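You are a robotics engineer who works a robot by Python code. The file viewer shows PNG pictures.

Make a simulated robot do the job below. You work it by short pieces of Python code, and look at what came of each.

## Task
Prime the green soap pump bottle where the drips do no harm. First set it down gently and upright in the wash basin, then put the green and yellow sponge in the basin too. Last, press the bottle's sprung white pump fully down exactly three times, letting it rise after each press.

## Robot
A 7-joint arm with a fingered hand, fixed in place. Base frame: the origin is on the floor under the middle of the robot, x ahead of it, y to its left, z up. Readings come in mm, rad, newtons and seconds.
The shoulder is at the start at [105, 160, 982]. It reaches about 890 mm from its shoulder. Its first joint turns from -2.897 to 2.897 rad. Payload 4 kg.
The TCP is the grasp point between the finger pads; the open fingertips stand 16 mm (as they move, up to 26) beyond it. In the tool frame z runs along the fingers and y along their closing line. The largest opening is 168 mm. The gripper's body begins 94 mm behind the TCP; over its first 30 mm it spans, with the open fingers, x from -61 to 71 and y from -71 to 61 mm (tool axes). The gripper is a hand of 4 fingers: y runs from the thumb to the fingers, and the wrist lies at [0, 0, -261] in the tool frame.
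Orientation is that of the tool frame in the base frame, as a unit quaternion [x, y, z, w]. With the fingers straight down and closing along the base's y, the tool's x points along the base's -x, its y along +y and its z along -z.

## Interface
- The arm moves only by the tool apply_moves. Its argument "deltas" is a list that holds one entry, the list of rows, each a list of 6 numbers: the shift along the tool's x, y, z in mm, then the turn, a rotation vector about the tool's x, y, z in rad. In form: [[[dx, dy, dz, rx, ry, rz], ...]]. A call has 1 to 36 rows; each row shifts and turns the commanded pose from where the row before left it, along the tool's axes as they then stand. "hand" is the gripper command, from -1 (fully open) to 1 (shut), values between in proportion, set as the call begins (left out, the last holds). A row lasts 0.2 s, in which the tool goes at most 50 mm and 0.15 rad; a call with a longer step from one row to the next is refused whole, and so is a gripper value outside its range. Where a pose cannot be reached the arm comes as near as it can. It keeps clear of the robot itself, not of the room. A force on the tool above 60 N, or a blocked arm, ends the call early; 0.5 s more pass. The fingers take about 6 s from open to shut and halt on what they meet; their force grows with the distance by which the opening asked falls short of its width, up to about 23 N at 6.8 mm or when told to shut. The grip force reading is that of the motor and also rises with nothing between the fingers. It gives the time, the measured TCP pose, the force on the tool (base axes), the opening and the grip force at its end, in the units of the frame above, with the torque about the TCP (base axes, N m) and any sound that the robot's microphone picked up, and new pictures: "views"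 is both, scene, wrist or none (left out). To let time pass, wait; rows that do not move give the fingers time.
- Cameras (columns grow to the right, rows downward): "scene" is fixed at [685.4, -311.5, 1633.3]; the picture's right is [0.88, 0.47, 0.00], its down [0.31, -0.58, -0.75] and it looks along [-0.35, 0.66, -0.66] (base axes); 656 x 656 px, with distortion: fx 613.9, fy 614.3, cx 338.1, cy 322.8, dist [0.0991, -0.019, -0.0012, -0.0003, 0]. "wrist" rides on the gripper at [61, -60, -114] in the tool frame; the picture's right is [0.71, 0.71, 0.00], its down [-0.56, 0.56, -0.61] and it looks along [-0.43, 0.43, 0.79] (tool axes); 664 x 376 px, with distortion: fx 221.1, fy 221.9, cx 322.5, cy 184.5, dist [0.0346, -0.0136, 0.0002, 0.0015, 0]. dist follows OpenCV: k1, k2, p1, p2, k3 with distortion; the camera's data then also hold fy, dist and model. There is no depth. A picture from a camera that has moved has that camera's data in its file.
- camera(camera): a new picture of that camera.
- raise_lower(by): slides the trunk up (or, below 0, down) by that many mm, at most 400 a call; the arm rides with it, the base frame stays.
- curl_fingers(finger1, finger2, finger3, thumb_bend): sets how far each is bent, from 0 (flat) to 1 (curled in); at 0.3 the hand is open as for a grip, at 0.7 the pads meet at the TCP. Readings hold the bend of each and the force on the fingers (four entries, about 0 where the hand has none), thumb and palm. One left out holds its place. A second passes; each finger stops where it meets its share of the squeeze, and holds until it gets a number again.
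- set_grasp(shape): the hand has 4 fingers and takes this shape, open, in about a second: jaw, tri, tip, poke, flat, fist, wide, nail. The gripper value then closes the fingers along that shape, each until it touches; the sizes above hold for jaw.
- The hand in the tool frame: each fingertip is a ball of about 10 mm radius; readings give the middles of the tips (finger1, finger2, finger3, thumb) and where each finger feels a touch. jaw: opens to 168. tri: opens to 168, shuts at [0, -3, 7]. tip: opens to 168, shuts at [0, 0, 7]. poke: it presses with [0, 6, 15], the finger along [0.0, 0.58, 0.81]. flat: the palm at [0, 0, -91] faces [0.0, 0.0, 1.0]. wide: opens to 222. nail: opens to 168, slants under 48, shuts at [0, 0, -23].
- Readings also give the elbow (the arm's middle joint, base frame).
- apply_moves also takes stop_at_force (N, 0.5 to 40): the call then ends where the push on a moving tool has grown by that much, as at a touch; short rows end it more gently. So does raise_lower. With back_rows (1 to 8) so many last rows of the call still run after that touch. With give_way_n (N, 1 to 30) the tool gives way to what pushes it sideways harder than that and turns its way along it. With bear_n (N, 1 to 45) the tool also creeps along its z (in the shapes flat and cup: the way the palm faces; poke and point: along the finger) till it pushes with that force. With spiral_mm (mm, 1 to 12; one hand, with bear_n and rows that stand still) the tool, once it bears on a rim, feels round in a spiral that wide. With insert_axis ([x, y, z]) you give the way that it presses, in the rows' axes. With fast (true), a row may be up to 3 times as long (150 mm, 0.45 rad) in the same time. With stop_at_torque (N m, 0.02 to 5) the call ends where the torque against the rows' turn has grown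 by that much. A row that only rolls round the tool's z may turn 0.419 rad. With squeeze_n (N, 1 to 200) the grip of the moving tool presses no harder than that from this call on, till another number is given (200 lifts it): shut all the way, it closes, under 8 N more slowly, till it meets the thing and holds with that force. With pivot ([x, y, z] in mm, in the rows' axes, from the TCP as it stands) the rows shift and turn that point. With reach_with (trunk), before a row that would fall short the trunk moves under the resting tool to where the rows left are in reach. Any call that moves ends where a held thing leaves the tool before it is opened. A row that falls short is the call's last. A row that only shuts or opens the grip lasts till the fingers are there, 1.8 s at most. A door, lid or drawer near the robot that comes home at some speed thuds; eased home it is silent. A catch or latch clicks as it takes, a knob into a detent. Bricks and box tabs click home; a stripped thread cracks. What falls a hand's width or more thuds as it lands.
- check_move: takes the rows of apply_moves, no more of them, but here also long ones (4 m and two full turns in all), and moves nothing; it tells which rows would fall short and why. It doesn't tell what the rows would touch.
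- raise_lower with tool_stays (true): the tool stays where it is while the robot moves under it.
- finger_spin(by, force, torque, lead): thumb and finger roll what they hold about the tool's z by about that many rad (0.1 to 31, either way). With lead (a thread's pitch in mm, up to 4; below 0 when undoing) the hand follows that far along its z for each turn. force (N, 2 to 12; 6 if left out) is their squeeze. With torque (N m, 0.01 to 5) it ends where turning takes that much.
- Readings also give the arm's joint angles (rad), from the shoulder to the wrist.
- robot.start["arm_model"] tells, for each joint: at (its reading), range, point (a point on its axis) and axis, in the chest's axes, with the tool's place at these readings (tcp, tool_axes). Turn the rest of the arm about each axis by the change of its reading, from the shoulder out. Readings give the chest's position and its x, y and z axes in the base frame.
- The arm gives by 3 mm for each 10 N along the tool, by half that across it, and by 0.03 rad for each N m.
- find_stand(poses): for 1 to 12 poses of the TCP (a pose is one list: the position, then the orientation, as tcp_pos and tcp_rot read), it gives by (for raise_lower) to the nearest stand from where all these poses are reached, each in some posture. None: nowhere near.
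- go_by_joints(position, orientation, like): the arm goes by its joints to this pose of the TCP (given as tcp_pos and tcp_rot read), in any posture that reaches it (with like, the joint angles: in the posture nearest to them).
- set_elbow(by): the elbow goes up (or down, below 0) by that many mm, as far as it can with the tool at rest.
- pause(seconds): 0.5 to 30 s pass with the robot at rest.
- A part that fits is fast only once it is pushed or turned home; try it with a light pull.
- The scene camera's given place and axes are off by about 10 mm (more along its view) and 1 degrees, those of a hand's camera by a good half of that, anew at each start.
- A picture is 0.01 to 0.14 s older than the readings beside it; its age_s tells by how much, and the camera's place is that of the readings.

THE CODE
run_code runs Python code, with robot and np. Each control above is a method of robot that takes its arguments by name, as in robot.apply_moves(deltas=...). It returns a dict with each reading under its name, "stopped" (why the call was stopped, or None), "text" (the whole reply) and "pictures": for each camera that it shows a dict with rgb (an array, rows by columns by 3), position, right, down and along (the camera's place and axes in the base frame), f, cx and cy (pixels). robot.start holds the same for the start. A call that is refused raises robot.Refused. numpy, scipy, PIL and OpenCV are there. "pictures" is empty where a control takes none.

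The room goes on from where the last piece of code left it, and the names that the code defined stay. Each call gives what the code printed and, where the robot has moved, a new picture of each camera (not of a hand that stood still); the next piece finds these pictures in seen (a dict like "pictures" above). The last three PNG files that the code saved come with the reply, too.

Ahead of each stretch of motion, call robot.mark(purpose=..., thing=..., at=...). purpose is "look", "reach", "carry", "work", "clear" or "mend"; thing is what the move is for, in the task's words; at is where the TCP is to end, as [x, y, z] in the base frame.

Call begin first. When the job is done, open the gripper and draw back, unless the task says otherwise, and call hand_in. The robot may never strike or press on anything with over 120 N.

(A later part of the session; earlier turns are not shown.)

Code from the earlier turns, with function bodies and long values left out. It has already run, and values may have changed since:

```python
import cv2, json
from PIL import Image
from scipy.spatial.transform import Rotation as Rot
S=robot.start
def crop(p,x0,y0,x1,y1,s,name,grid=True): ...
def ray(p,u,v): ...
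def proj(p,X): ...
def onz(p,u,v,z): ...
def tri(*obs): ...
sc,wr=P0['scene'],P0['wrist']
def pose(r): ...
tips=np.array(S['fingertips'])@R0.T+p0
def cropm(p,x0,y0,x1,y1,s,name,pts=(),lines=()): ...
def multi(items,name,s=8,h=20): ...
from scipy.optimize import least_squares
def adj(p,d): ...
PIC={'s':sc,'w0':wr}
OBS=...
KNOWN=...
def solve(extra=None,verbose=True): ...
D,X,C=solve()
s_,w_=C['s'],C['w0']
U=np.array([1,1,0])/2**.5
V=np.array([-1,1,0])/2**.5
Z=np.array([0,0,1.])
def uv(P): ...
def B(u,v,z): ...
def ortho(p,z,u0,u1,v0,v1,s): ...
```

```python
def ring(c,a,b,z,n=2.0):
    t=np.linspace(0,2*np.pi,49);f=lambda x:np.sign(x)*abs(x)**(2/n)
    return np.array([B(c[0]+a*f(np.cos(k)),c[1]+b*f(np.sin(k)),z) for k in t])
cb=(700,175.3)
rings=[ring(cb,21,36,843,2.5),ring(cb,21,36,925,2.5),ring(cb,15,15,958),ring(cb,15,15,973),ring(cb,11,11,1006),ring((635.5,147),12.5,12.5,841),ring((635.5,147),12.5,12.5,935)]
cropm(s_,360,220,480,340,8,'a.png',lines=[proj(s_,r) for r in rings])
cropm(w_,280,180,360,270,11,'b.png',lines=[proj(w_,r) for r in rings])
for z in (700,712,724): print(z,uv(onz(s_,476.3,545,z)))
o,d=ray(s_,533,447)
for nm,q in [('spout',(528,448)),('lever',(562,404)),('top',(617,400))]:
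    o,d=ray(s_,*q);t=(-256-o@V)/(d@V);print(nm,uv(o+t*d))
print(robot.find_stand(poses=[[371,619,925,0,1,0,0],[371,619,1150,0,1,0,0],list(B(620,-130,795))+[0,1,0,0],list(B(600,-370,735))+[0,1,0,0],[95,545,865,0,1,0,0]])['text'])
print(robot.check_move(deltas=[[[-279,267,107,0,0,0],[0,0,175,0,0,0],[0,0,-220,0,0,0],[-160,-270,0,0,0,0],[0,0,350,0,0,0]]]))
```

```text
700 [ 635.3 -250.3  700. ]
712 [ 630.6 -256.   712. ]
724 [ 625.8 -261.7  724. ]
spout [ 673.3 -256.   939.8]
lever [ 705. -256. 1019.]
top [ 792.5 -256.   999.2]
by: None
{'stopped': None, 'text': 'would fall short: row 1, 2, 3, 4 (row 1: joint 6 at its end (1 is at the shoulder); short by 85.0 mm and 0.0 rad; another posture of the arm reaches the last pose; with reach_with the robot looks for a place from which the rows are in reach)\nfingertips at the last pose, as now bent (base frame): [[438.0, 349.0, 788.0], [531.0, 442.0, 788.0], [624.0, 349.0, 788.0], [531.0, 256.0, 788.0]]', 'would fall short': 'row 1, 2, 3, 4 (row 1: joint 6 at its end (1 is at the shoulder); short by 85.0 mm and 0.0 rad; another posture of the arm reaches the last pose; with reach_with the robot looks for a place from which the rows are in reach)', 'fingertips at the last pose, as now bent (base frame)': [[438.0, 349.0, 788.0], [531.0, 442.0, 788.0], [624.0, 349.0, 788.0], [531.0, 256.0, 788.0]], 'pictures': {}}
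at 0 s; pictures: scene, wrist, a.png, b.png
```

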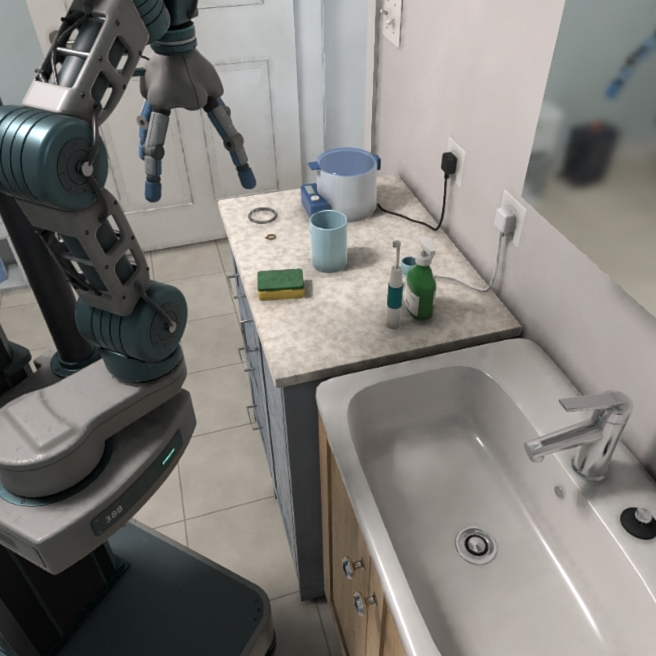

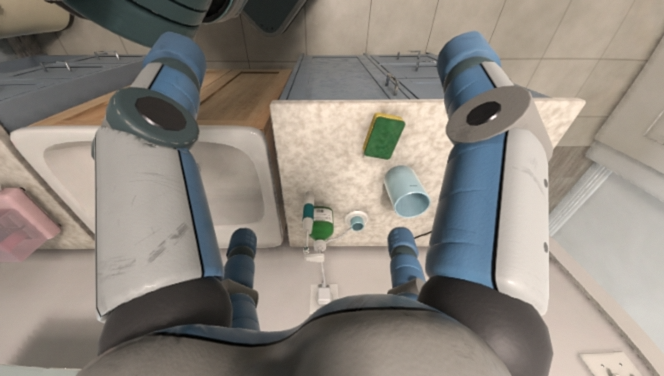

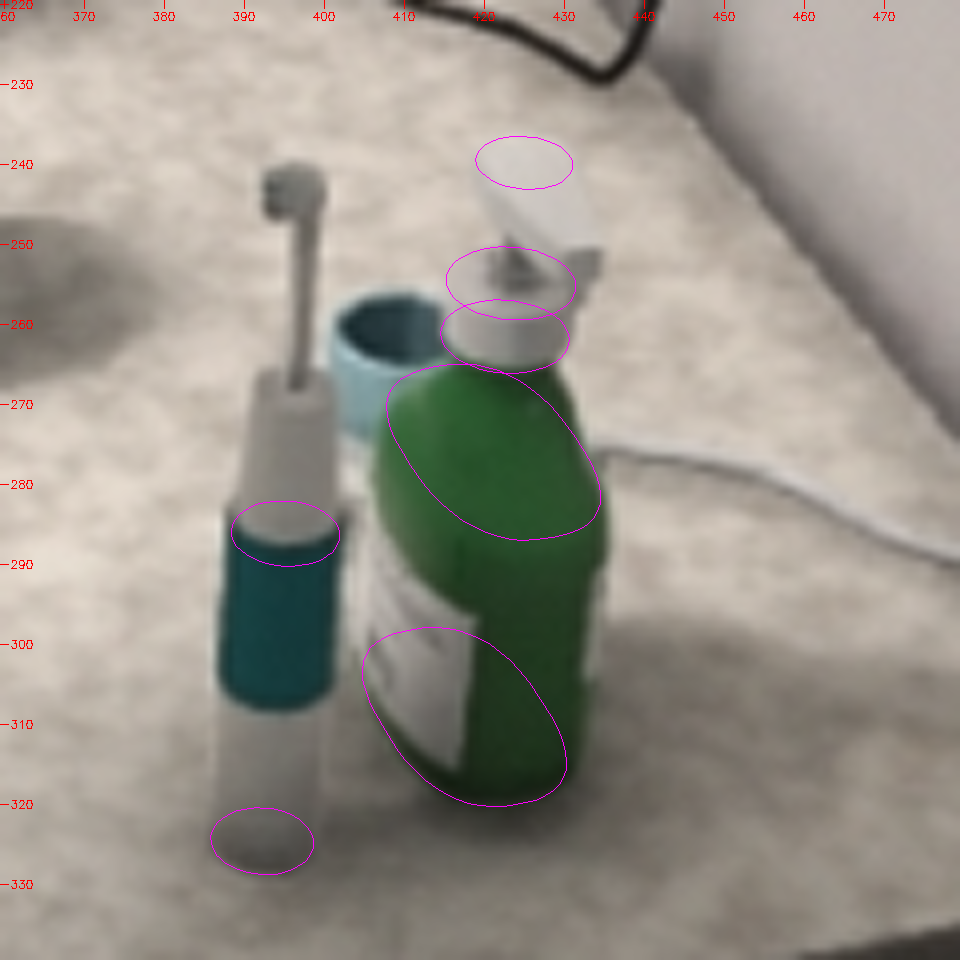

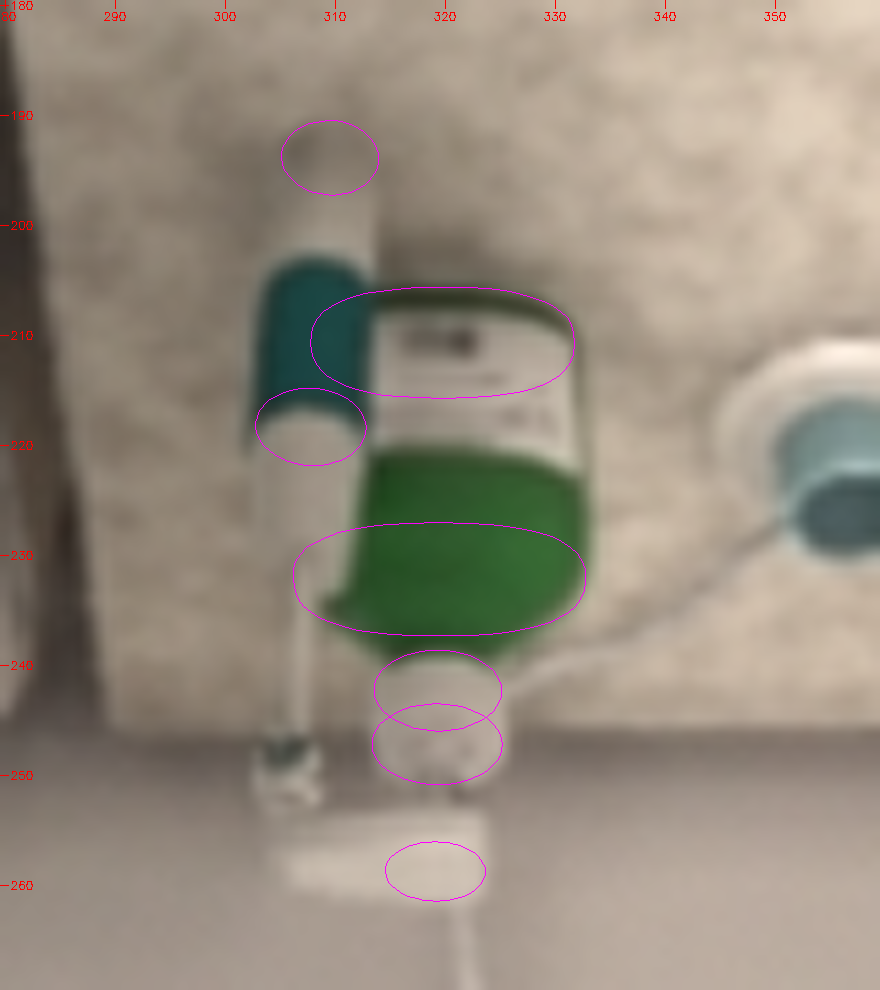

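```python
AM=S['arm_model']
def fk(q,cz=1061.4):
    T=np.eye(4);pts=[]
    for i in range(7):
        a=np.array(AM['axis'][i]);a=a/np.linalg.norm(a);p=np.array(AM['point'][i])
        pts.append(T[:3,:3]@p+T[:3,3])
        R=Rot.from_rotvec(a*(q[i]-AM['at'][i])).as_matrix();M=np.eye(4);M[:3,:3]=R;M[:3,3]=p-R@p;T=T@M
    o=np.array([0,.5,cz])
    return T[:3,:3]@AM['tcp']+T[:3,3]+o,T[:3,:3]@np.array(AM['tool_axes']).T,np.array(pts)+o
LO,HI=np.array(AM['range']).T
def ik(p,R,q0,cz):
    def f(q):
        a,b,_=fk(q,cz);return np.r_[a-p,300*Rot.from_matrix(b@R.T).as_rotvec(),0.3*(q-q0)]
    s=least_squares(f,np.clip(q0,LO+1e-3,HI-1e-3),bounds=(LO,HI));return s.x,np.linalg.norm(s.fun[:6])
RD=np.diag([-1.,1,-1])
def ori(yaw,lean=0,az=270):
    # wrist leans toward azimuth az (deg, base) by lean deg
    d=np.array([np.cos(np.radians(az)),np.sin(np.radians(az)),0])
    return Rot.from_rotvec(np.cross(Z,d)*np.radians(lean)).as_matrix()@Rot.from_euler('z',yaw,degrees=True).as_matrix()@RD
def Q(R): return Rot.from_matrix(R).as_quat().tolist()
q=np.array(S['joint angles'])
for cz in (1061.4,1101):
  for z,l in [(1080,16),(1070,12),(1030,10),(1030,7),(990,5),(990,2),(960,0),(928,0)]:
    qq,e=ik(np.array([371,619,z]),ori(-90,l),q,cz);print(cz,z,l,np.round(qq,2).tolist(),round(e,1))
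print(robot.find_stand(poses=[[371,619,928]+Q(ori(-90)),[371,619,965]+Q(ori(-90)),[371,619,1075]+Q(ori(-90,15)),list(B(620,-130,795))+Q(ori(-90)),list(B(600,-370,735))+Q(ori(-55)),[95,545,865]+Q(ori(-55))])['text'])
```

```text
1061.4 1080 16 [-0.92, -0.09, 0.64, 0.81, -0.72, 1.37, 1.74] 16.7
1061.4 1070 12 [-0.94, -0.1, 0.66, 0.8, -0.56, 1.43, 1.62] 21.5
1061.4 1030 10 [-0.99, -0.04, 0.74, 0.78, -0.58, 1.43, 1.61] 10.1
1061.4 1030 7 [-1.0, -0.08, 0.76, 0.74, -0.37, 1.5, 1.45] 15.6
1061.4 990 5 [-1.04, -0.01, 0.85, 0.71, -0.41, 1.49, 1.46] 5.8
1061.4 990 2 [-1.1, -0.01, 1.02, 0.39, 0.12, 1.7, 1.0] 0.0
1061.4 960 0 [-1.11, 0.01, 1.03, 0.48, -0.0, 1.64, 1.1] 0.0
1061.4 928 0 [-1.11, 0.01, 0.98, 0.67, 0.0, 1.49, 1.1] 0.0
1101 1080 16 [-0.94, -0.04, 0.71, 0.79, -0.75, 1.35, 1.74] 0.2
1101 1070 12 [-0.97, -0.04, 0.74, 0.78, -0.65, 1.4, 1.67] 5.9
1101 1030 10 [-1.02, -0.01, 0.74, 0.9, -0.39, 1.33, 1.42] 0.0
1101 1030 7 [-1.03, -0.0, 0.83, 0.73, -0.52, 1.45, 1.55] 2.3
1101 990 5 [-1.07, 0.01, 0.84, 0.86, -0.21, 1.36, 1.27] 0.0
1101 990 2 [-1.09, 0.01, 0.93, 0.69, -0.2, 1.49, 1.28] 0.0
1101 960 0 [-1.11, 0.01, 0.98, 0.7, 0.0, 1.46, 1.1] 0.0
1101 928 0 [-1.11, 0.01, 0.99, 0.8, 0.0, 1.36, 1.1] 0.0
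by: 0.0
at 0 s; pictures: scene, wrist
```

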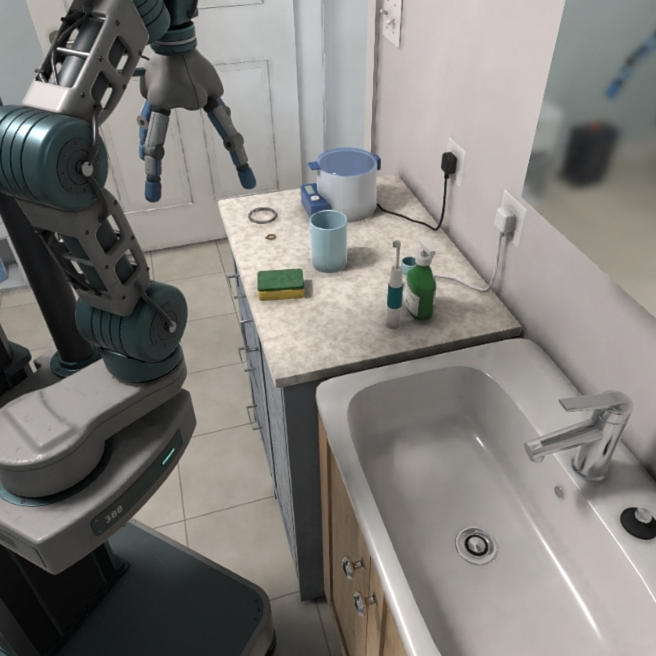

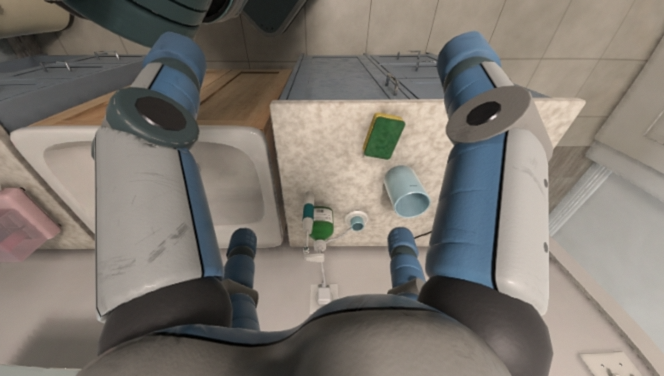

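```python
from scipy.interpolate import PchipInterpolator
LAST=S
def rows_for(wps,start=None,step=45,turn=0.13,ease=True):
    p,R=start if start is not None else pose(LAST)
    P=[p]+[np.array(w[0],float) for w in wps];Rs=[R]+[w[1] for w in wps]
    rv=[Rot.from_matrix(R.T@r).as_rotvec() for r in Rs]
    d=[max(np.linalg.norm(P[i+1]-P[i])/step,np.linalg.norm(rv[i+1]-rv[i])/turn,1e-3) for i in range(len(wps))]
    t=np.r_[0,np.cumsum(d)];f=PchipInterpolator(t,np.c_[P,rv])
    tt=np.linspace(0,t[-1],600);Y=f(tt);dY=np.diff(Y,axis=0)
    s=np.r_[0,np.cumsum(np.maximum(np.linalg.norm(dY[:,:3],axis=1)/step,np.linalg.norm(dY[:,3:],axis=1)/turn))]
    n=1
    while True:
        w=np.array([min(1,(i+.8)/2.5,(n-i-.3)/2.5) if ease else 1 for i in range(n)])
        if w.sum()>=s[-1]-1e-6: break
        n+=1
    ts=np.interp(np.cumsum(w)/w.sum()*s[-1],s,tt)
    rows=[];pp,RR=p,R;ps=[]
    for y in f(ts):
        Rn=R@Rot.from_rotvec(y[3:]).as_matrix()
        rows.append(np.r_[RR.T@(y[:3]-pp),Rot.from_matrix(RR.T@Rn).as_rotvec()].tolist());pp,RR=y[:3],Rn;ps.append((pp,RR))
    return rows,ps
def show(r):
    global LAST
    LAST=r;print(r['text'])
def go(wps,step=45,turn=0.13,ease=True,tail=0,check=True,**kw):
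    rows,ps=rows_for(wps,step=step,turn=turn,ease=ease);rows+=[[0]*6]*tail
    if check:
        c=robot.check_move(deltas=[rows]);t=c['text'].split('\n')[0];print(len(rows),'rows;',t)
        if 'row ' in str(c.get('would fall short')) and 'no row' not in t: print('NOT MOVED');return None
    r=robot.apply_moves(deltas=[rows],**kw);show(r);return r
robot.mark(purpose='reach',thing='green soap pump bottle',at=[371,619,928])
show(robot.raise_lower(by=40))
r=go([([250,470,1160],ori(-45,12)),([372,612,1085],ori(-90,18))],hand=0.05,views='both')
```

```text
time_s: 1.1
tcp_pos: [91.3, 353.7, 1246.1]
tcp_rot: [0.0, 1.0, -0.001, 0.0]
contact_force: [0.6, 0.1, 0.9]
moment: [0.01, -0.02, 0.01]
width: 167.8
finger_force: 0.1
shape: jaw
bend: [0.3, 0.3, 0.3, 0.3]
finger forces: [0.1, 0.0, 0.1, 0.0, 0.1, 0.0]
fingertips: [[93.1, 0.9, 6.7], [-0.1, 93.1, 6.4], [-93.0, 0.2, 6.8], [0.0, -92.8, 6.9]]
joint angles: [-1.297, -0.342, -0.349, 1.511, 0.0, 1.979, 0.07]
elbow: [108.4, 102.5, 1359.6]
trunk travel left (down, up): [-586.0, 4.0]
chest position: [-0.8, 0.1, 1100.5]
chest axes: [[1.0, 0.0, 0.0], [0.0, 1.0, -0.0003], [0.0, 0.0003, 1.0]]
15 rows; every row is in reach
time_s: 4.7
tcp_pos: [373.3, 610.6, 1085.8]
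tcp_rot: [0.697, 0.699, 0.112, -0.109]
contact_force: [0.0, -0.7, -0.1]
moment: [0.0, -0.01, -0.01]
width: 79.5
finger_force: 0.0
shape: jaw
bend: [0.51, 0.51, 0.51, 0.51]
finger forces: [0.1, 0.0, 0.0, 0.0, 0.0, 0.1]
fingertips: [[48.6, 0.3, 7.2], [-0.1, 48.9, 7.2], [-49.4, 0.8, 7.2], [0.2, -48.0, 6.8]]
joint angles: [-0.668, -0.639, 0.99, 0.234, 1.056, 1.662, 0.262]
elbow: [254.6, 334.4, 1215.5]
joints allow a turn about the tool's z of: [2.967, -3.84]
trunk travel left (down, up): [-586.0, 4.0]
chest position: [-0.8, -0.1, 1100.6]
chest axes: [[1.0, 0.0, 0.0001], [0.0, 1.0, -0.0002], [-0.0001, 0.0002, 1.0]]
at 5 s; pictures: scene, wrist
```

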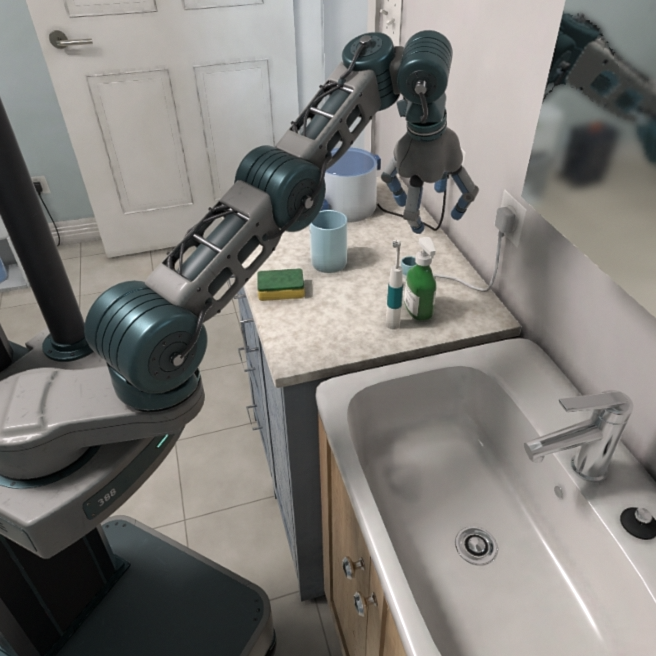

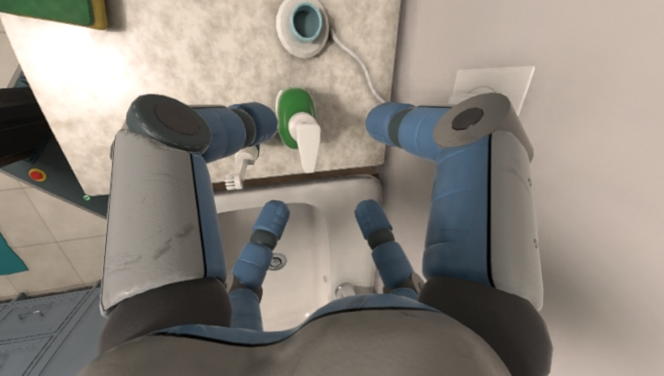

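```python
P1=r['pictures'];r1=r
p1,R1=pose(r1);tips1=np.array(r1['fingertips'])@R1.T+p1
w1=adj(P1['wrist'],D[6:]);s1=adj(P1['scene'],D[:6])
rings=[ring(cb,23,38,845,2.5),ring(cb,23,38,915,2.5),ring(cb,15,15,973),ring(cb,11,11,1006),ring((635.5,147),12.5,12.5,841),ring((635.5,147),10,10,976),ring((632,147.3),6,6,1029.4),ring((723.7,285),15,15,882.5)]
cropm(w1,200,0,400,280,4,'a.png',proj(w1,np.r_[tips1,[X['cb'],X['plate'],B(630.6,-256,712)]]),[proj(w1,x) for x in rings])
cropm(s1,370,110,490,270,7,'b.png',proj(s1,tips1))
crop(w1,210,80,340,200,8,'c.png')
```

```text
at 5 s; pictures: a.png, b.png, c.png
```

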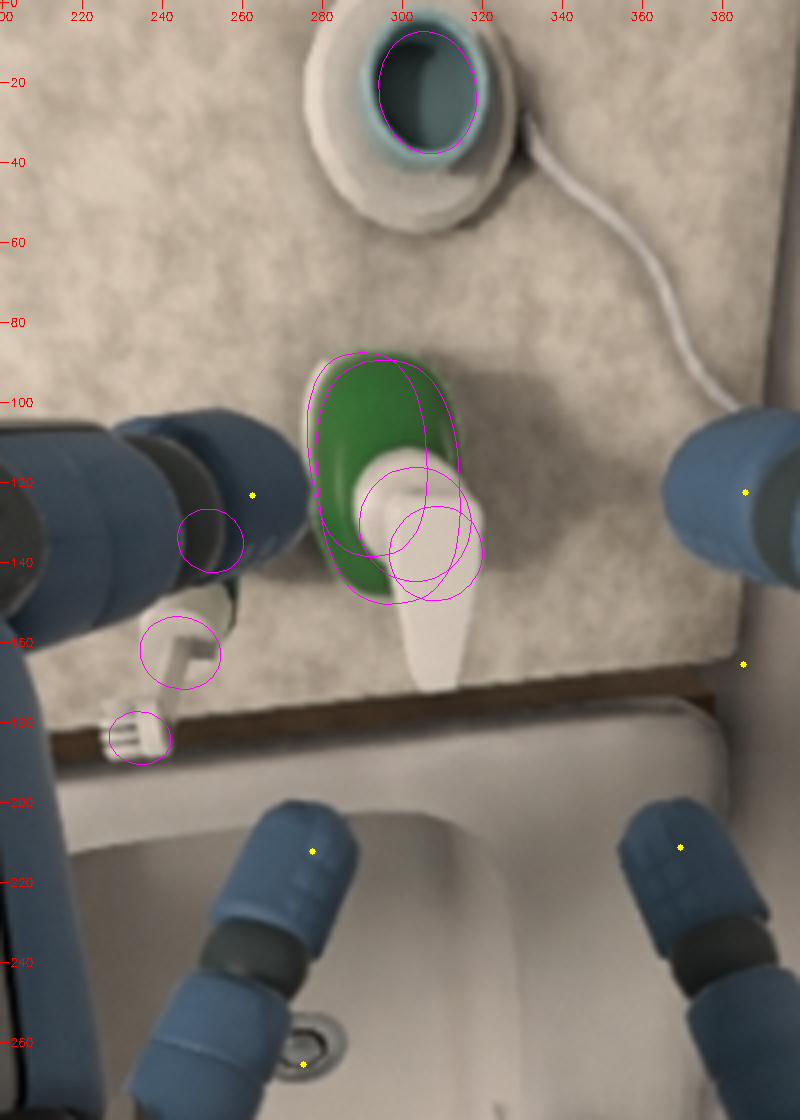

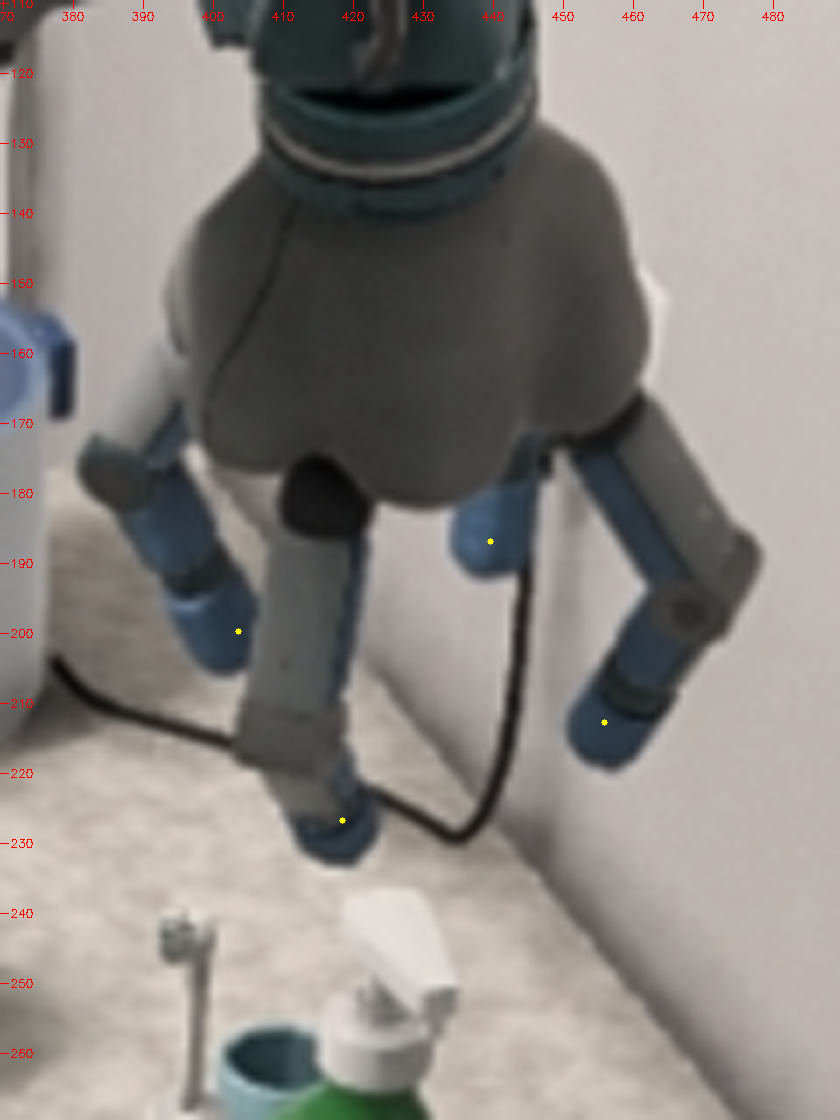

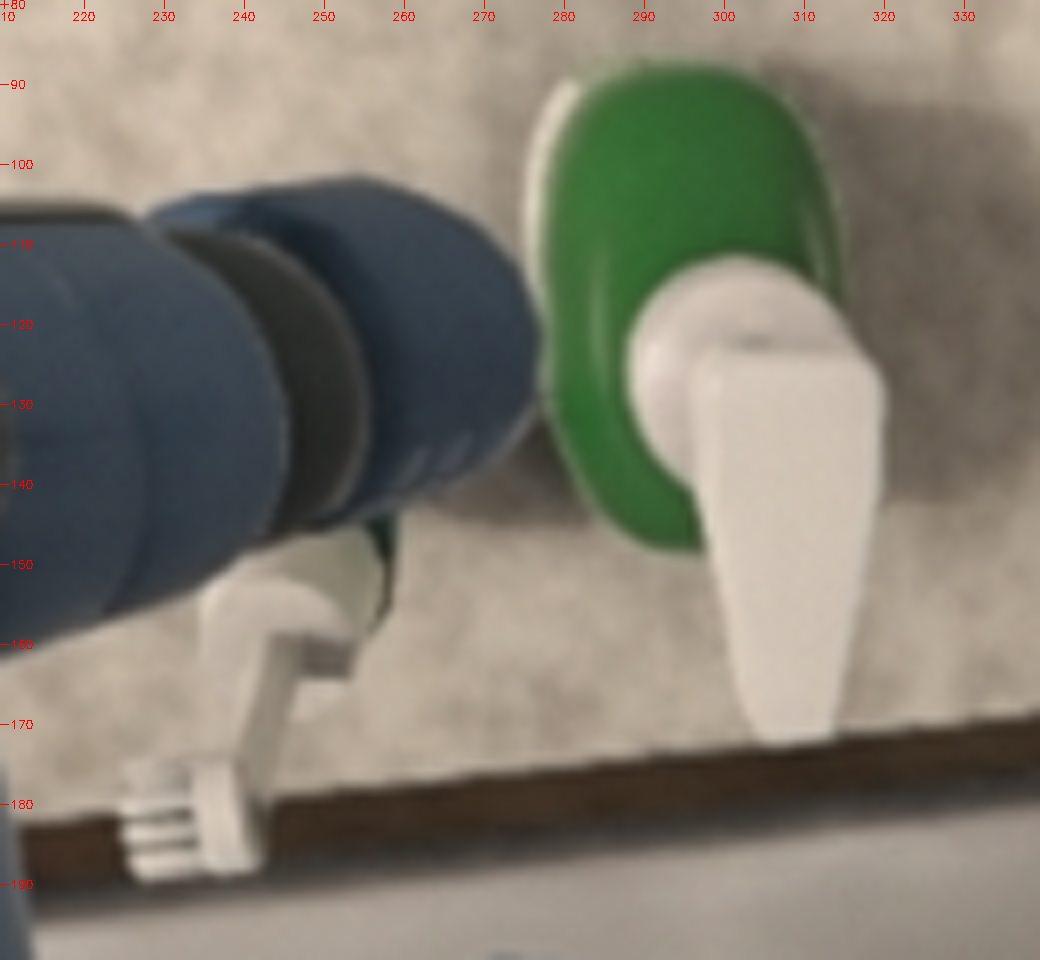

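```python
PIC['w1']=P1['wrist']
OBS['cb']['w1']=(383,163.3,1);OBS['chg']['w1']=(305.5,22.5,1);OBS['brush']['w1']=(235.5,183.3,1.5)
OBS['cn']['w1']=(84,194,1.5)
OBS['drain']={'s':(476.3,545.5,.6),'w1':(275,261,1)}
OBS['collar']={'s':(423,255,.7),'w0':(319.5,247.5,.7),'w1':(302.5,127,1)}
OBS['noz']={'s':(432.4,250.5,.6),'w0':(305.3,258.7,.8),'w1':(309,172.3,.7)}
OBS['btop']={'s':(396.5,267,.7),'w0':(307,230.5,1),'w1':(243.6,160.3,1)}
KNOWN+=[('s',tips1[i],q,s) for i,q,s in [(0,(439.6,186.2),1),(1,(456.5,213.6),.8),(2,(417.6,227.2),.8),(3,(401.5,200.3),1.2)]]
print(proj(s1,tips1),proj(w1,tips1),proj(w1,X['cn']))
KNOWN+=[('w1',tips1[1],(368,212.5),2),('w1',tips1[2],(275.5,213),2)]
D,X,C=solve()
for n in ['collar','noz','btop','brush','drain','cn','cb']: print(n,uv(X[n]))
w1=C['w1'];s_=C['s']
# knuckle of finger 2 (along base +x): side disc in scene, plane tool x=-13
for q in [(468,197)]:
    o,d=ray(s_,*q);ot=R1.T@(o-p1);dt=R1.T@d
    for xx in (-12,-14): print('knuckle',ot+dt*(xx-ot[0])/dt[0])
for q in [(467,119),(433,133),(509,104)]:
    o,d=ray(w1,*q);ot=R1.T@(o-p1);dt=R1.T@d
    for yy in (-12,-14): print('kn f1',ot+dt*(yy-ot[1])/dt[1])
for q in [(403.5,214),(419,215)]:
    o,d=ray(s_,*q);ot=R1.T@(o-p1);dt=R1.T@d;print('f3 width',ot+dt*(-78-ot[0])/dt[0])
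for q in [(296.5,123.5),(319,123.5),(304.5,172.5),(313.7,172)]: print('head',uv(onz(w1,*q,X['noz'][2])))
```

```text
[[439.6 186.8]
 [455.7 212.7]
 [418.3 226.7]
 [403.5 199.7]] [[385.7 122.6]
 [369.5 211.3]
 [277.6 212.2]
 [262.6 123.2]] [[ 86.1 197.6]]
cost 14.105536688881124 [-0.7 -0.4 16.8] [1.1 0.1 0.2] [-0.8  1.4  0.6] [-0.   0.3  0.3]
cn [219.8 323.2 838.3] [1.2 1.2 1.8] {'s': [0.0, 0.1], 'w0': [0.1, -0.4], 'w1': [0.4, 2.0]}
cf [-253.1  796.3  838.3] [3.2 4.3 1.9] {'s': [0.1, -0.2], 'w0': [-0.1, 0.1]}
cb [566.8 669.5 838.3] [1.4 1.7 1.8] {'s': [-0.3, 0.1], 'w0': [0.7, -0.0], 'w1': [1.1, 0.5]}
cup [133.1 683.7 948.8] [1.5 2.6 2.2] {'s': [-0.1, 0.1], 'w0': [0.1, 0.2]}
chg [309.5 714.6 882.3] [1.2 1.7 2.3] {'s': [0.1, 0.0], 'w0': [-0.4, -0.0], 'w1': [-0.1, -0.6]}
plate [515.9 724.9 972.9] [1.5 3.  2.4] {'s': [-0.0, 0.1], 'w0': [0.1, 0.1]}
brush [ 342.5  552.7 1028.6] [1.  1.1 1.4] {'s': [0.5, -0.2], 'w0': [-0.3, -0.2], 'w1': [-0.9, -0.6]}
sp1 [ 72.  493.7 869.1] [1.7 2.5 3.1] {'s': [-0.1, 0.1], 'w0': [0.0, 0.2]}
sp2 [ 36.1 546.5 872. ] [1.9 2.9 3.4] {'s': [-0.3, 0.2], 'w0': [0.1, 0.3]}
sp3 [113.9 600.4 871.3] [1.8 3.1 3.3] {'s': [0.0, -0.0], 'w0': [-0.0, -0.0]}
sp4 [149.3 547.5 869.9] [1.7 2.8 3.4] {'s': [0.1, -0.1], 'w0': [-0.0, -0.1]}
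drain [625.5 271.5 700.4] [1.6 1.9 3.2] {'s': [-0.1, 0.0], 'w1': [0.4, 0.1]}
collar [369.1 622.2 971.3] [1.  1.2 1.8] {'s': [0.0, -0.3], 'w0': [0.3, -0.5], 'w1': [0.2, 0.4]}
noz [ 394.9  594.8 1005.2] [0.9 0.9 1.4] {'s': [0.0, -0.2], 'w0': [-1.1, -0.1], 'w1': [-0.0, -0.3]}
btop [343.6 556.  975.8] [0.9 1.1 1.6] {'s': [-0.2, 0.3], 'w0': [0.3, 1.0], 'w1': [0.0, 0.0]}
[[0.3, 0.2], [-0.9, 0.1], [0.8, 0.2], [-0.8, 0.7], [-1.4, 0.2], [-2.5, 2.6], [0.9, 2.8], [-0.0, 0.8], [-0.7, -0.8], [0.7, -0.3], [2.0, -0.4], [0.5, -0.8], [1.3, -0.2]]
collar [700.9 179.  971.3]
noz [ 699.8  141.3 1005.2]
btop [636.1 150.2 975.8]
brush [ 633.   148.6 1028.6]
drain [ 634.3 -250.3  700.4]
cn [384.   73.1 838.3]
cb [874.2  72.6 838.3]
knuckle [-12.   73.2 -49.3]
knuckle [-14.   73.9 -51.5]
kn f1 [ 70.8 -12.  -48.6]
kn f1 [ 70.3 -14.  -51.3]
kn f1 [ 62.1 -12.  -44.5]
kn f1 [ 61.9 -14.  -47.3]
kn f1 [ 78.9 -12.  -53.4]
kn f1 [ 78.1 -14.  -55.9]
f3 width [-78.  -10.6 -49.6]
f3 width [-78.   16.5 -56.4]
head [ 690.9  189.4 1005.2]
head [ 711.6  188.1 1005.2]
head [ 695.3  141.4 1005.2]
head [ 704.7  140.8 1005.2]
at 5 s; pictures: none, as the robot has not moved
```

```python
robot.mark(purpose='reach',thing='green soap pump bottle',at=[369.3,622,921])
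r=go([([371,620,1035],ori(-82,11.5)),([369.5,622,990],ori(-80,5)),([369.3,622,950],ori(-80,0))],step=22,turn=0.08,hand=-0.1,views='both')
```

```text
9 rows; every row is in reach
time_s: 7.0
tcp_pos: [369.3, 624.1, 950.8]
tcp_rot: [0.642, 0.766, -0.003, -0.002]
contact_force: [0.2, -0.5, -1.0]
moment: [-0.01, 0.03, 0.01]
width: 91.8
finger_force: 0.0
shape: jaw
bend: [0.48, 0.48, 0.48, 0.48]
finger forces: [0.0, 0.1, 0.0, 0.0, 0.0, 0.0]
fingertips: [[56.0, -0.1, 6.9], [0.0, 55.6, 6.5], [-54.5, 0.2, 6.9], [0.2, -55.2, 7.7]]
joint angles: [-0.99, -0.23, 1.159, 0.405, 0.548, 1.583, 0.496]
elbow: [239.3, 379.8, 1173.3]
joints allow a turn about the tool's z of: [2.618, -4.363]
trunk travel left (down, up): [-586.0, 4.0]
chest position: [-0.7, -0.0, 1100.6]
chest axes: [[1.0, 0.0, -0.0001], [0.0, 1.0, -0.0002], [0.0001, 0.0002, 1.0]]
at 7 s; pictures: scene, wrist
```

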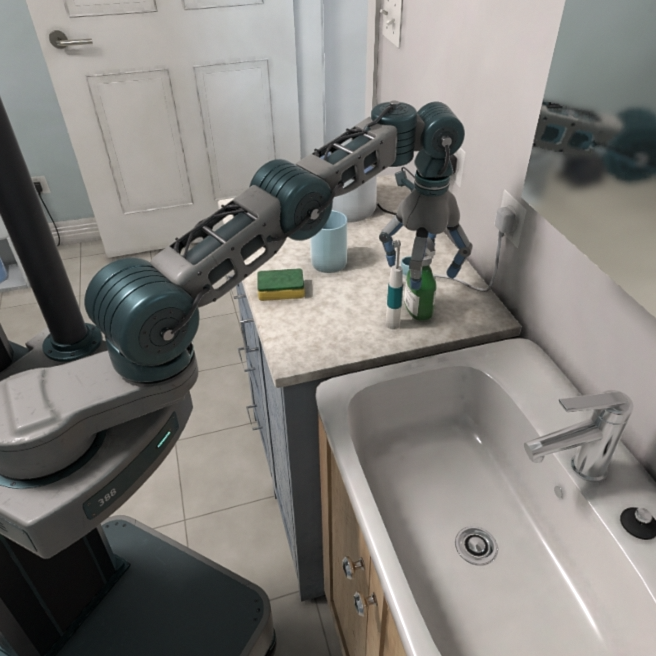

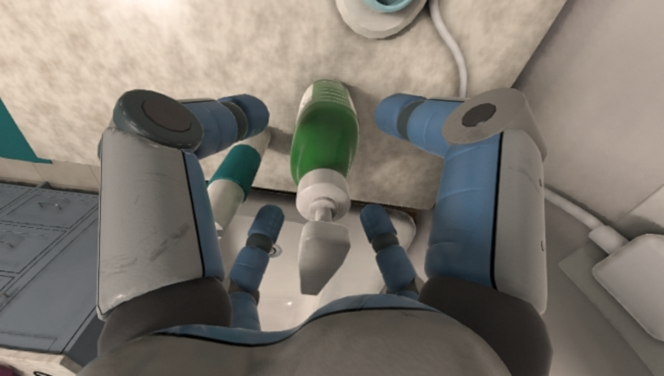

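```python
r2=r;P2=r['pictures'];w2=adj(P2['wrist'],D[6:]);s2=adj(P2['scene'],D[:6])
cb=(701,178.7)
head=np.array([B(690.7,189,1005.2),B(711.6,189,1005.2),B(704.7,141,1005.2),B(695.3,141,1005.2),B(690.7,189,1005.2)])
rings=[ring(cb,23,38,843,2.5),ring(cb,23,38,912,2.5),ring(cb,15,15,971.3),head,ring((636,150.2),12.5,12.5,838),ring((636,150.2),10,10,976)]
cropm(w2,190,60,420,320,4,'a.png',[],[proj(w2,x) for x in rings])
cropm(s2,370,180,490,340,7,'b.png')
```

```text
at 7 s; pictures: a.png, b.png
```

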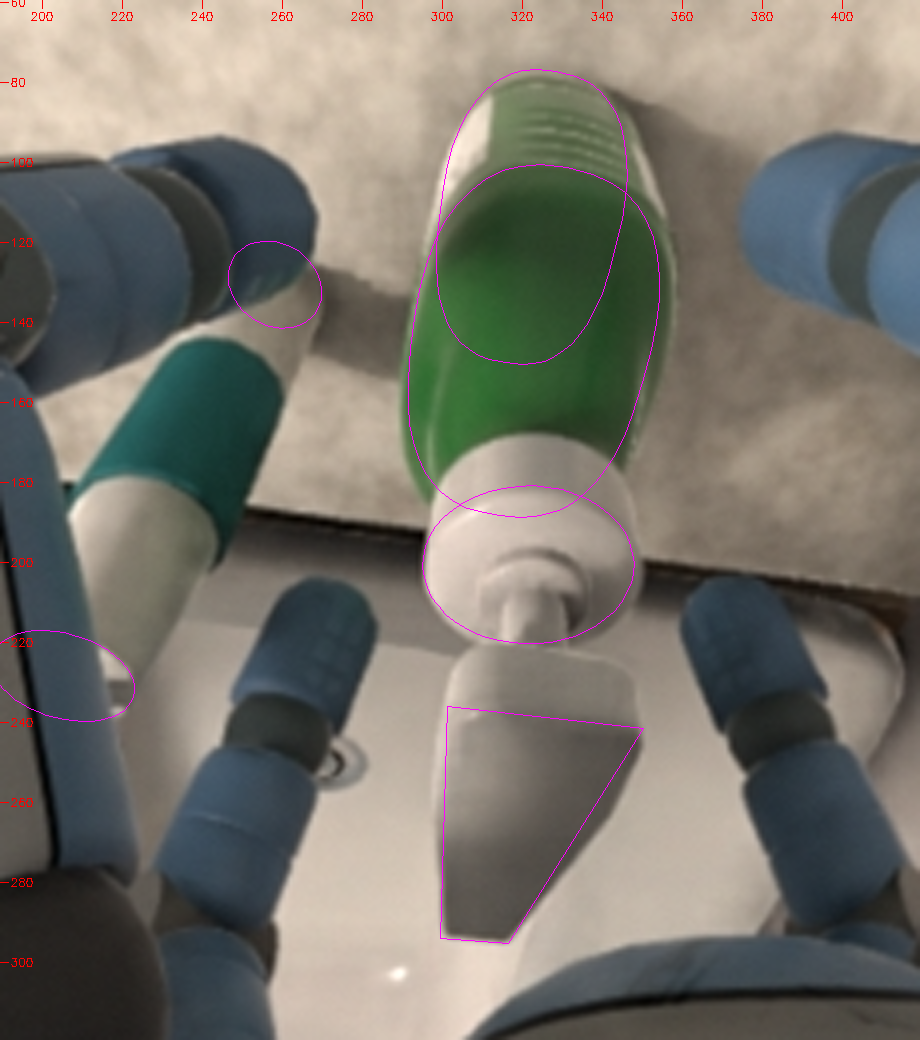

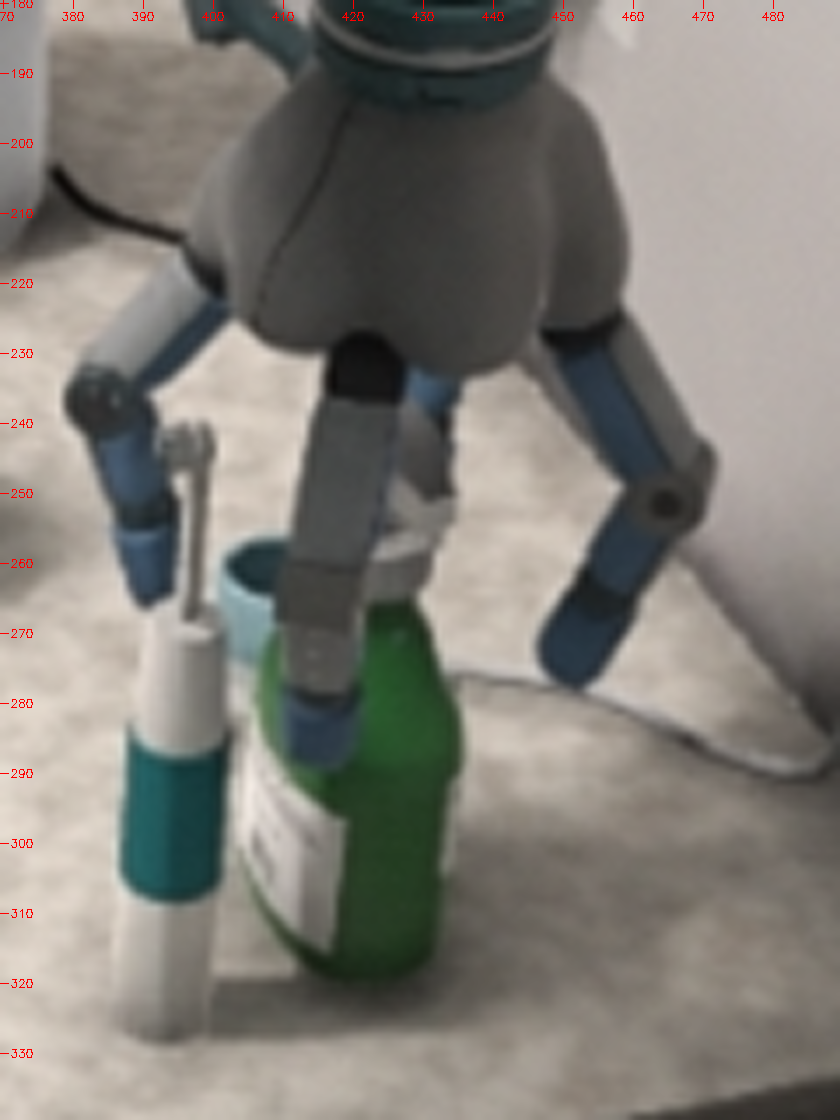

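```python
r=go([([369.5,622.2,922],ori(-80,0))],step=12,check=False)
r=robot.apply_moves(deltas=[[[0]*6]*8],hand=1,squeeze_n=12,views='both');show(r)
crop(r['pictures']['scene'],370,190,490,340,7,'b.png')
```

```text
time_s: 8.4
tcp_pos: [367.2, 621.3, 920.0]
tcp_rot: [0.643, 0.766, 0.002, -0.001]
contact_force: [0.0, -0.6, 0.6]
moment: [-0.02, 0.04, -0.03]
width: 91.8
finger_force: 0.1
shape: jaw
bend: [0.48, 0.48, 0.48, 0.48]
finger forces: [0.0, 0.1, 0.1, 0.0, 0.0, 0.0]
fingertips: [[56.0, -0.1, 6.9], [0.0, 55.6, 6.5], [-54.5, 0.2, 6.9], [0.2, -55.2, 7.7]]
joint angles: [-0.887, -0.386, 1.272, 0.293, 0.726, 1.571, 0.372]
elbow: [242.0, 377.7, 1143.8]
joints allow a turn about the tool's z of: [2.793, -4.712]
trunk travel left (down, up): [-586.0, 4.0]
chest position: [-0.7, 0.1, 1100.6]
chest axes: [[1.0, 0.0, -0.0001], [0.0, 1.0, -0.0004], [0.0001, 0.0004, 1.0]]
time_s: 12.6
tcp_pos: [367.4, 621.6, 920.4]
tcp_rot: [0.643, 0.766, 0.002, -0.001]
contact_force: [0.2, 0.4, -0.8]
mean force: [-0.05, -0.14, 0.04]
moment: [-0.02, 0.02, 0.03]
width: 56.7
finger_force: 12.1
shape: jaw
bend: [0.54, 0.57, 0.56, 0.58]
finger forces: [9.2, 11.4, 10.4, 0.0, 9.1, 0.0]
fingertips: [[42.9, 0.0, 6.7], [0.5, 36.6, 5.7], [-39.6, 0.1, 6.2], [1.1, -32.8, 6.3]]
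touch: [[37.2, -2.9, 5.3], [-2.1, 30.7, 6.5], [-33.3, 2.6, 5.9], [1.7, -25.3, 6.3]]
joint angles: [-0.892, -0.379, 1.269, 0.297, 0.719, 1.571, 0.377]
elbow: [239.2, 377.1, 1145.6]
joints allow a turn about the tool's z of: [2.793, -4.712]
trunk travel left (down, up): [-586.0, 4.0]
chest position: [-0.7, 0.2, 1100.5]
chest axes: [[1.0, 0.0, -0.0001], [0.0, 1.0, -0.0005], [0.0001, 0.0005, 1.0]]
at 13 s; pictures: scene, wrist, b.png
```

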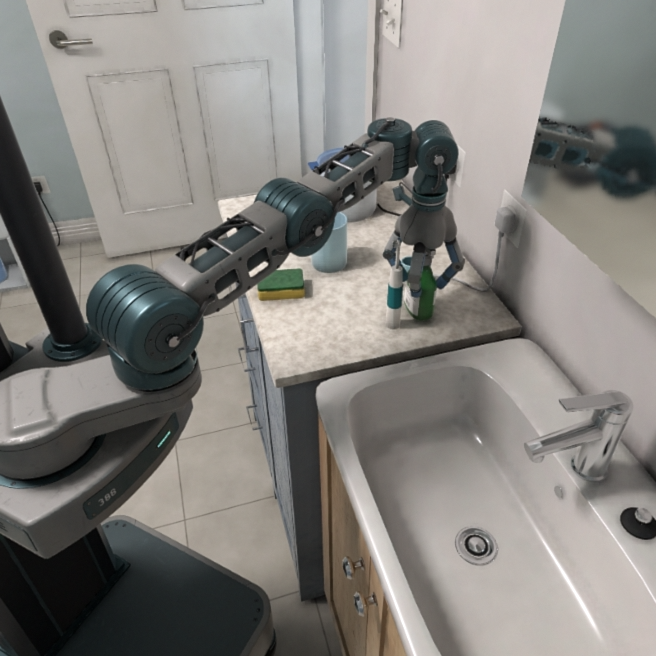

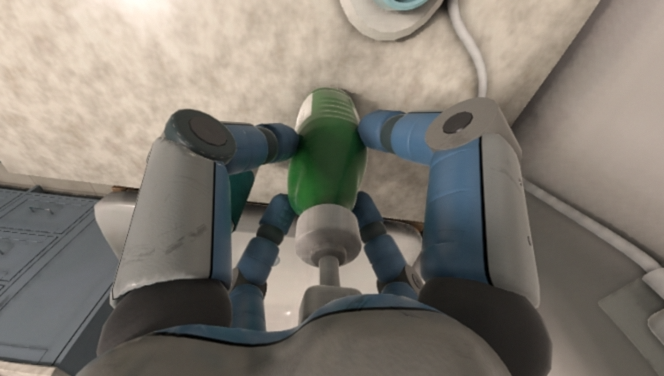

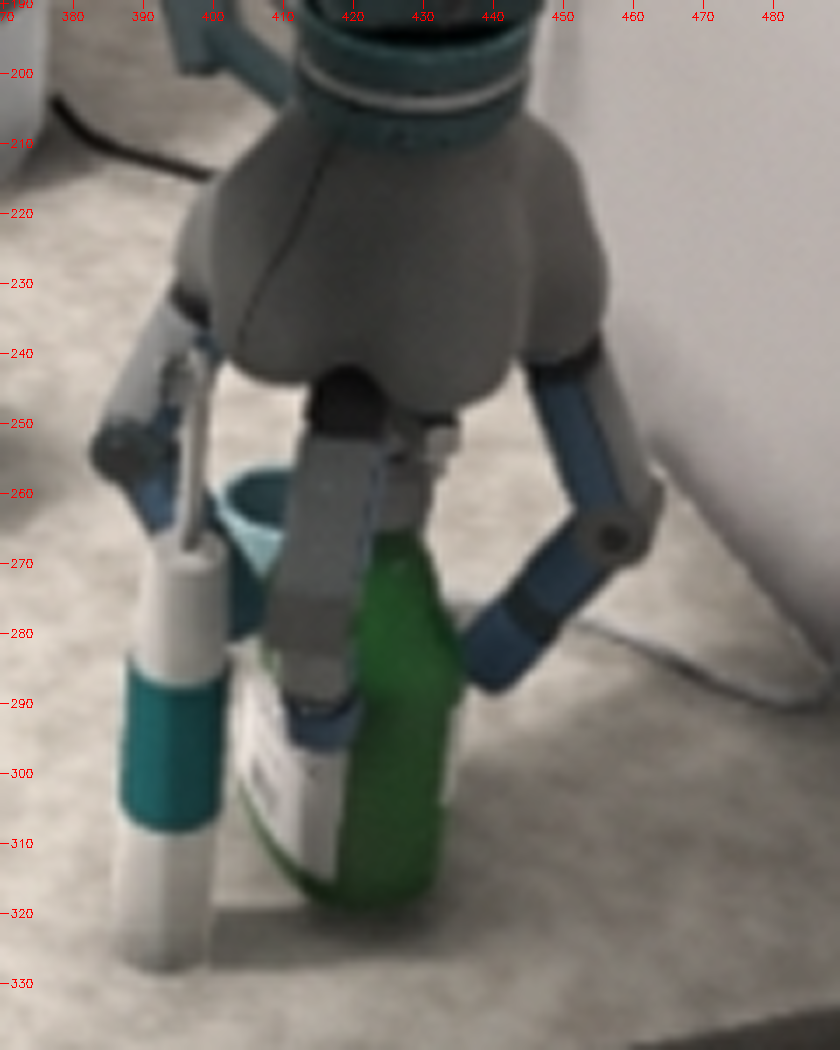

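```python
rg=r
robot.mark(purpose='carry',thing='green soap pump bottle',at=B(625,-140,787).tolist())
r=go([([368,621.6,955],ori(-80,0.5)),([371,619,1000],ori(-80,7)),([385,604,1050],ori(-80,14)),(B(690,60,1058),ori(-80,10)),(B(638,-110,1005),ori(-80,1)),(B(625,-140,900),ori(-80,0))],step=32,turn=0.08,views='both')
```

```text
19 rows; every row is in reach
time_s: 17.0
tcp_pos: [540.5, 339.1, 901.0]
tcp_rot: [0.643, 0.765, -0.002, 0.002]
contact_force: [0.0, 0.7, -3.0]
moment: [0.0, 0.01, -0.02]
width: 56.5
finger_force: 12.1
shape: jaw
bend: [0.54, 0.57, 0.56, 0.58]
finger forces: [9.2, 11.4, 10.5, 0.0, 9.2, 0.0]
fingertips: [[42.9, 0.0, 6.7], [0.5, 36.6, 5.7], [-39.6, 0.1, 6.2], [1.1, -32.8, 6.3]]
touch: [[36.8, -3.2, 6.0], [-1.6, 30.7, 5.6], [-32.7, 2.7, 6.4], [1.3, -25.5, 5.9]]
joint angles: [0.279, -1.299, 1.34, 0.232, 1.269, 1.571, -0.419]
elbow: [357.2, 178.8, 1126.2]
joints allow a turn about the tool's z of: [3.491, -4.887]
trunk travel left (down, up): [-586.0, 4.0]
chest position: [-0.6, -0.0, 1100.6]
chest axes: [[1.0, 0.0, -0.0002], [0.0, 1.0, -0.0003], [0.0002, 0.0003, 1.0]]
at 17 s; pictures: scene, wrist
```

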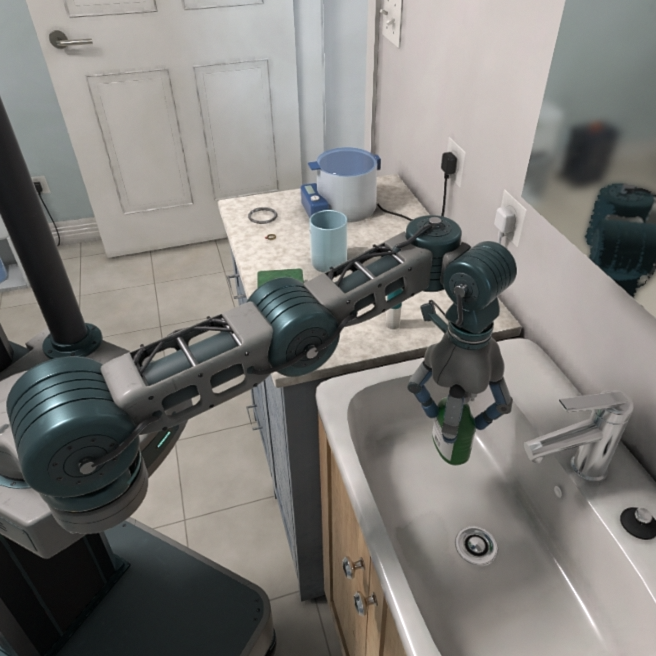

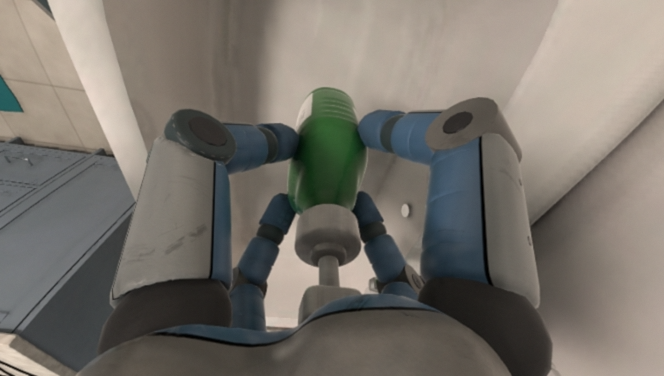

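```python
r3=r
def enh(im,lo=90,hi=200): return np.clip((im.astype(float)-lo)*255/(hi-lo),0,255).astype('uint8')
a=ortho(C['s'],705,420,820,-560,60,1.5);b=ortho(w2,705,420,820,-560,60,1.5)
ims=[]
for im in (a,b):
    im=enh(im);cv2.ellipse(im,(int((60+142)*1.5),int((820-625)*1.5)),(57,36),0,0,360,(255,0,255));ims.append(im)
Image.fromarray(np.vstack(ims)).save('a.png')
```

```text
at 17 s; pictures: a.png
```

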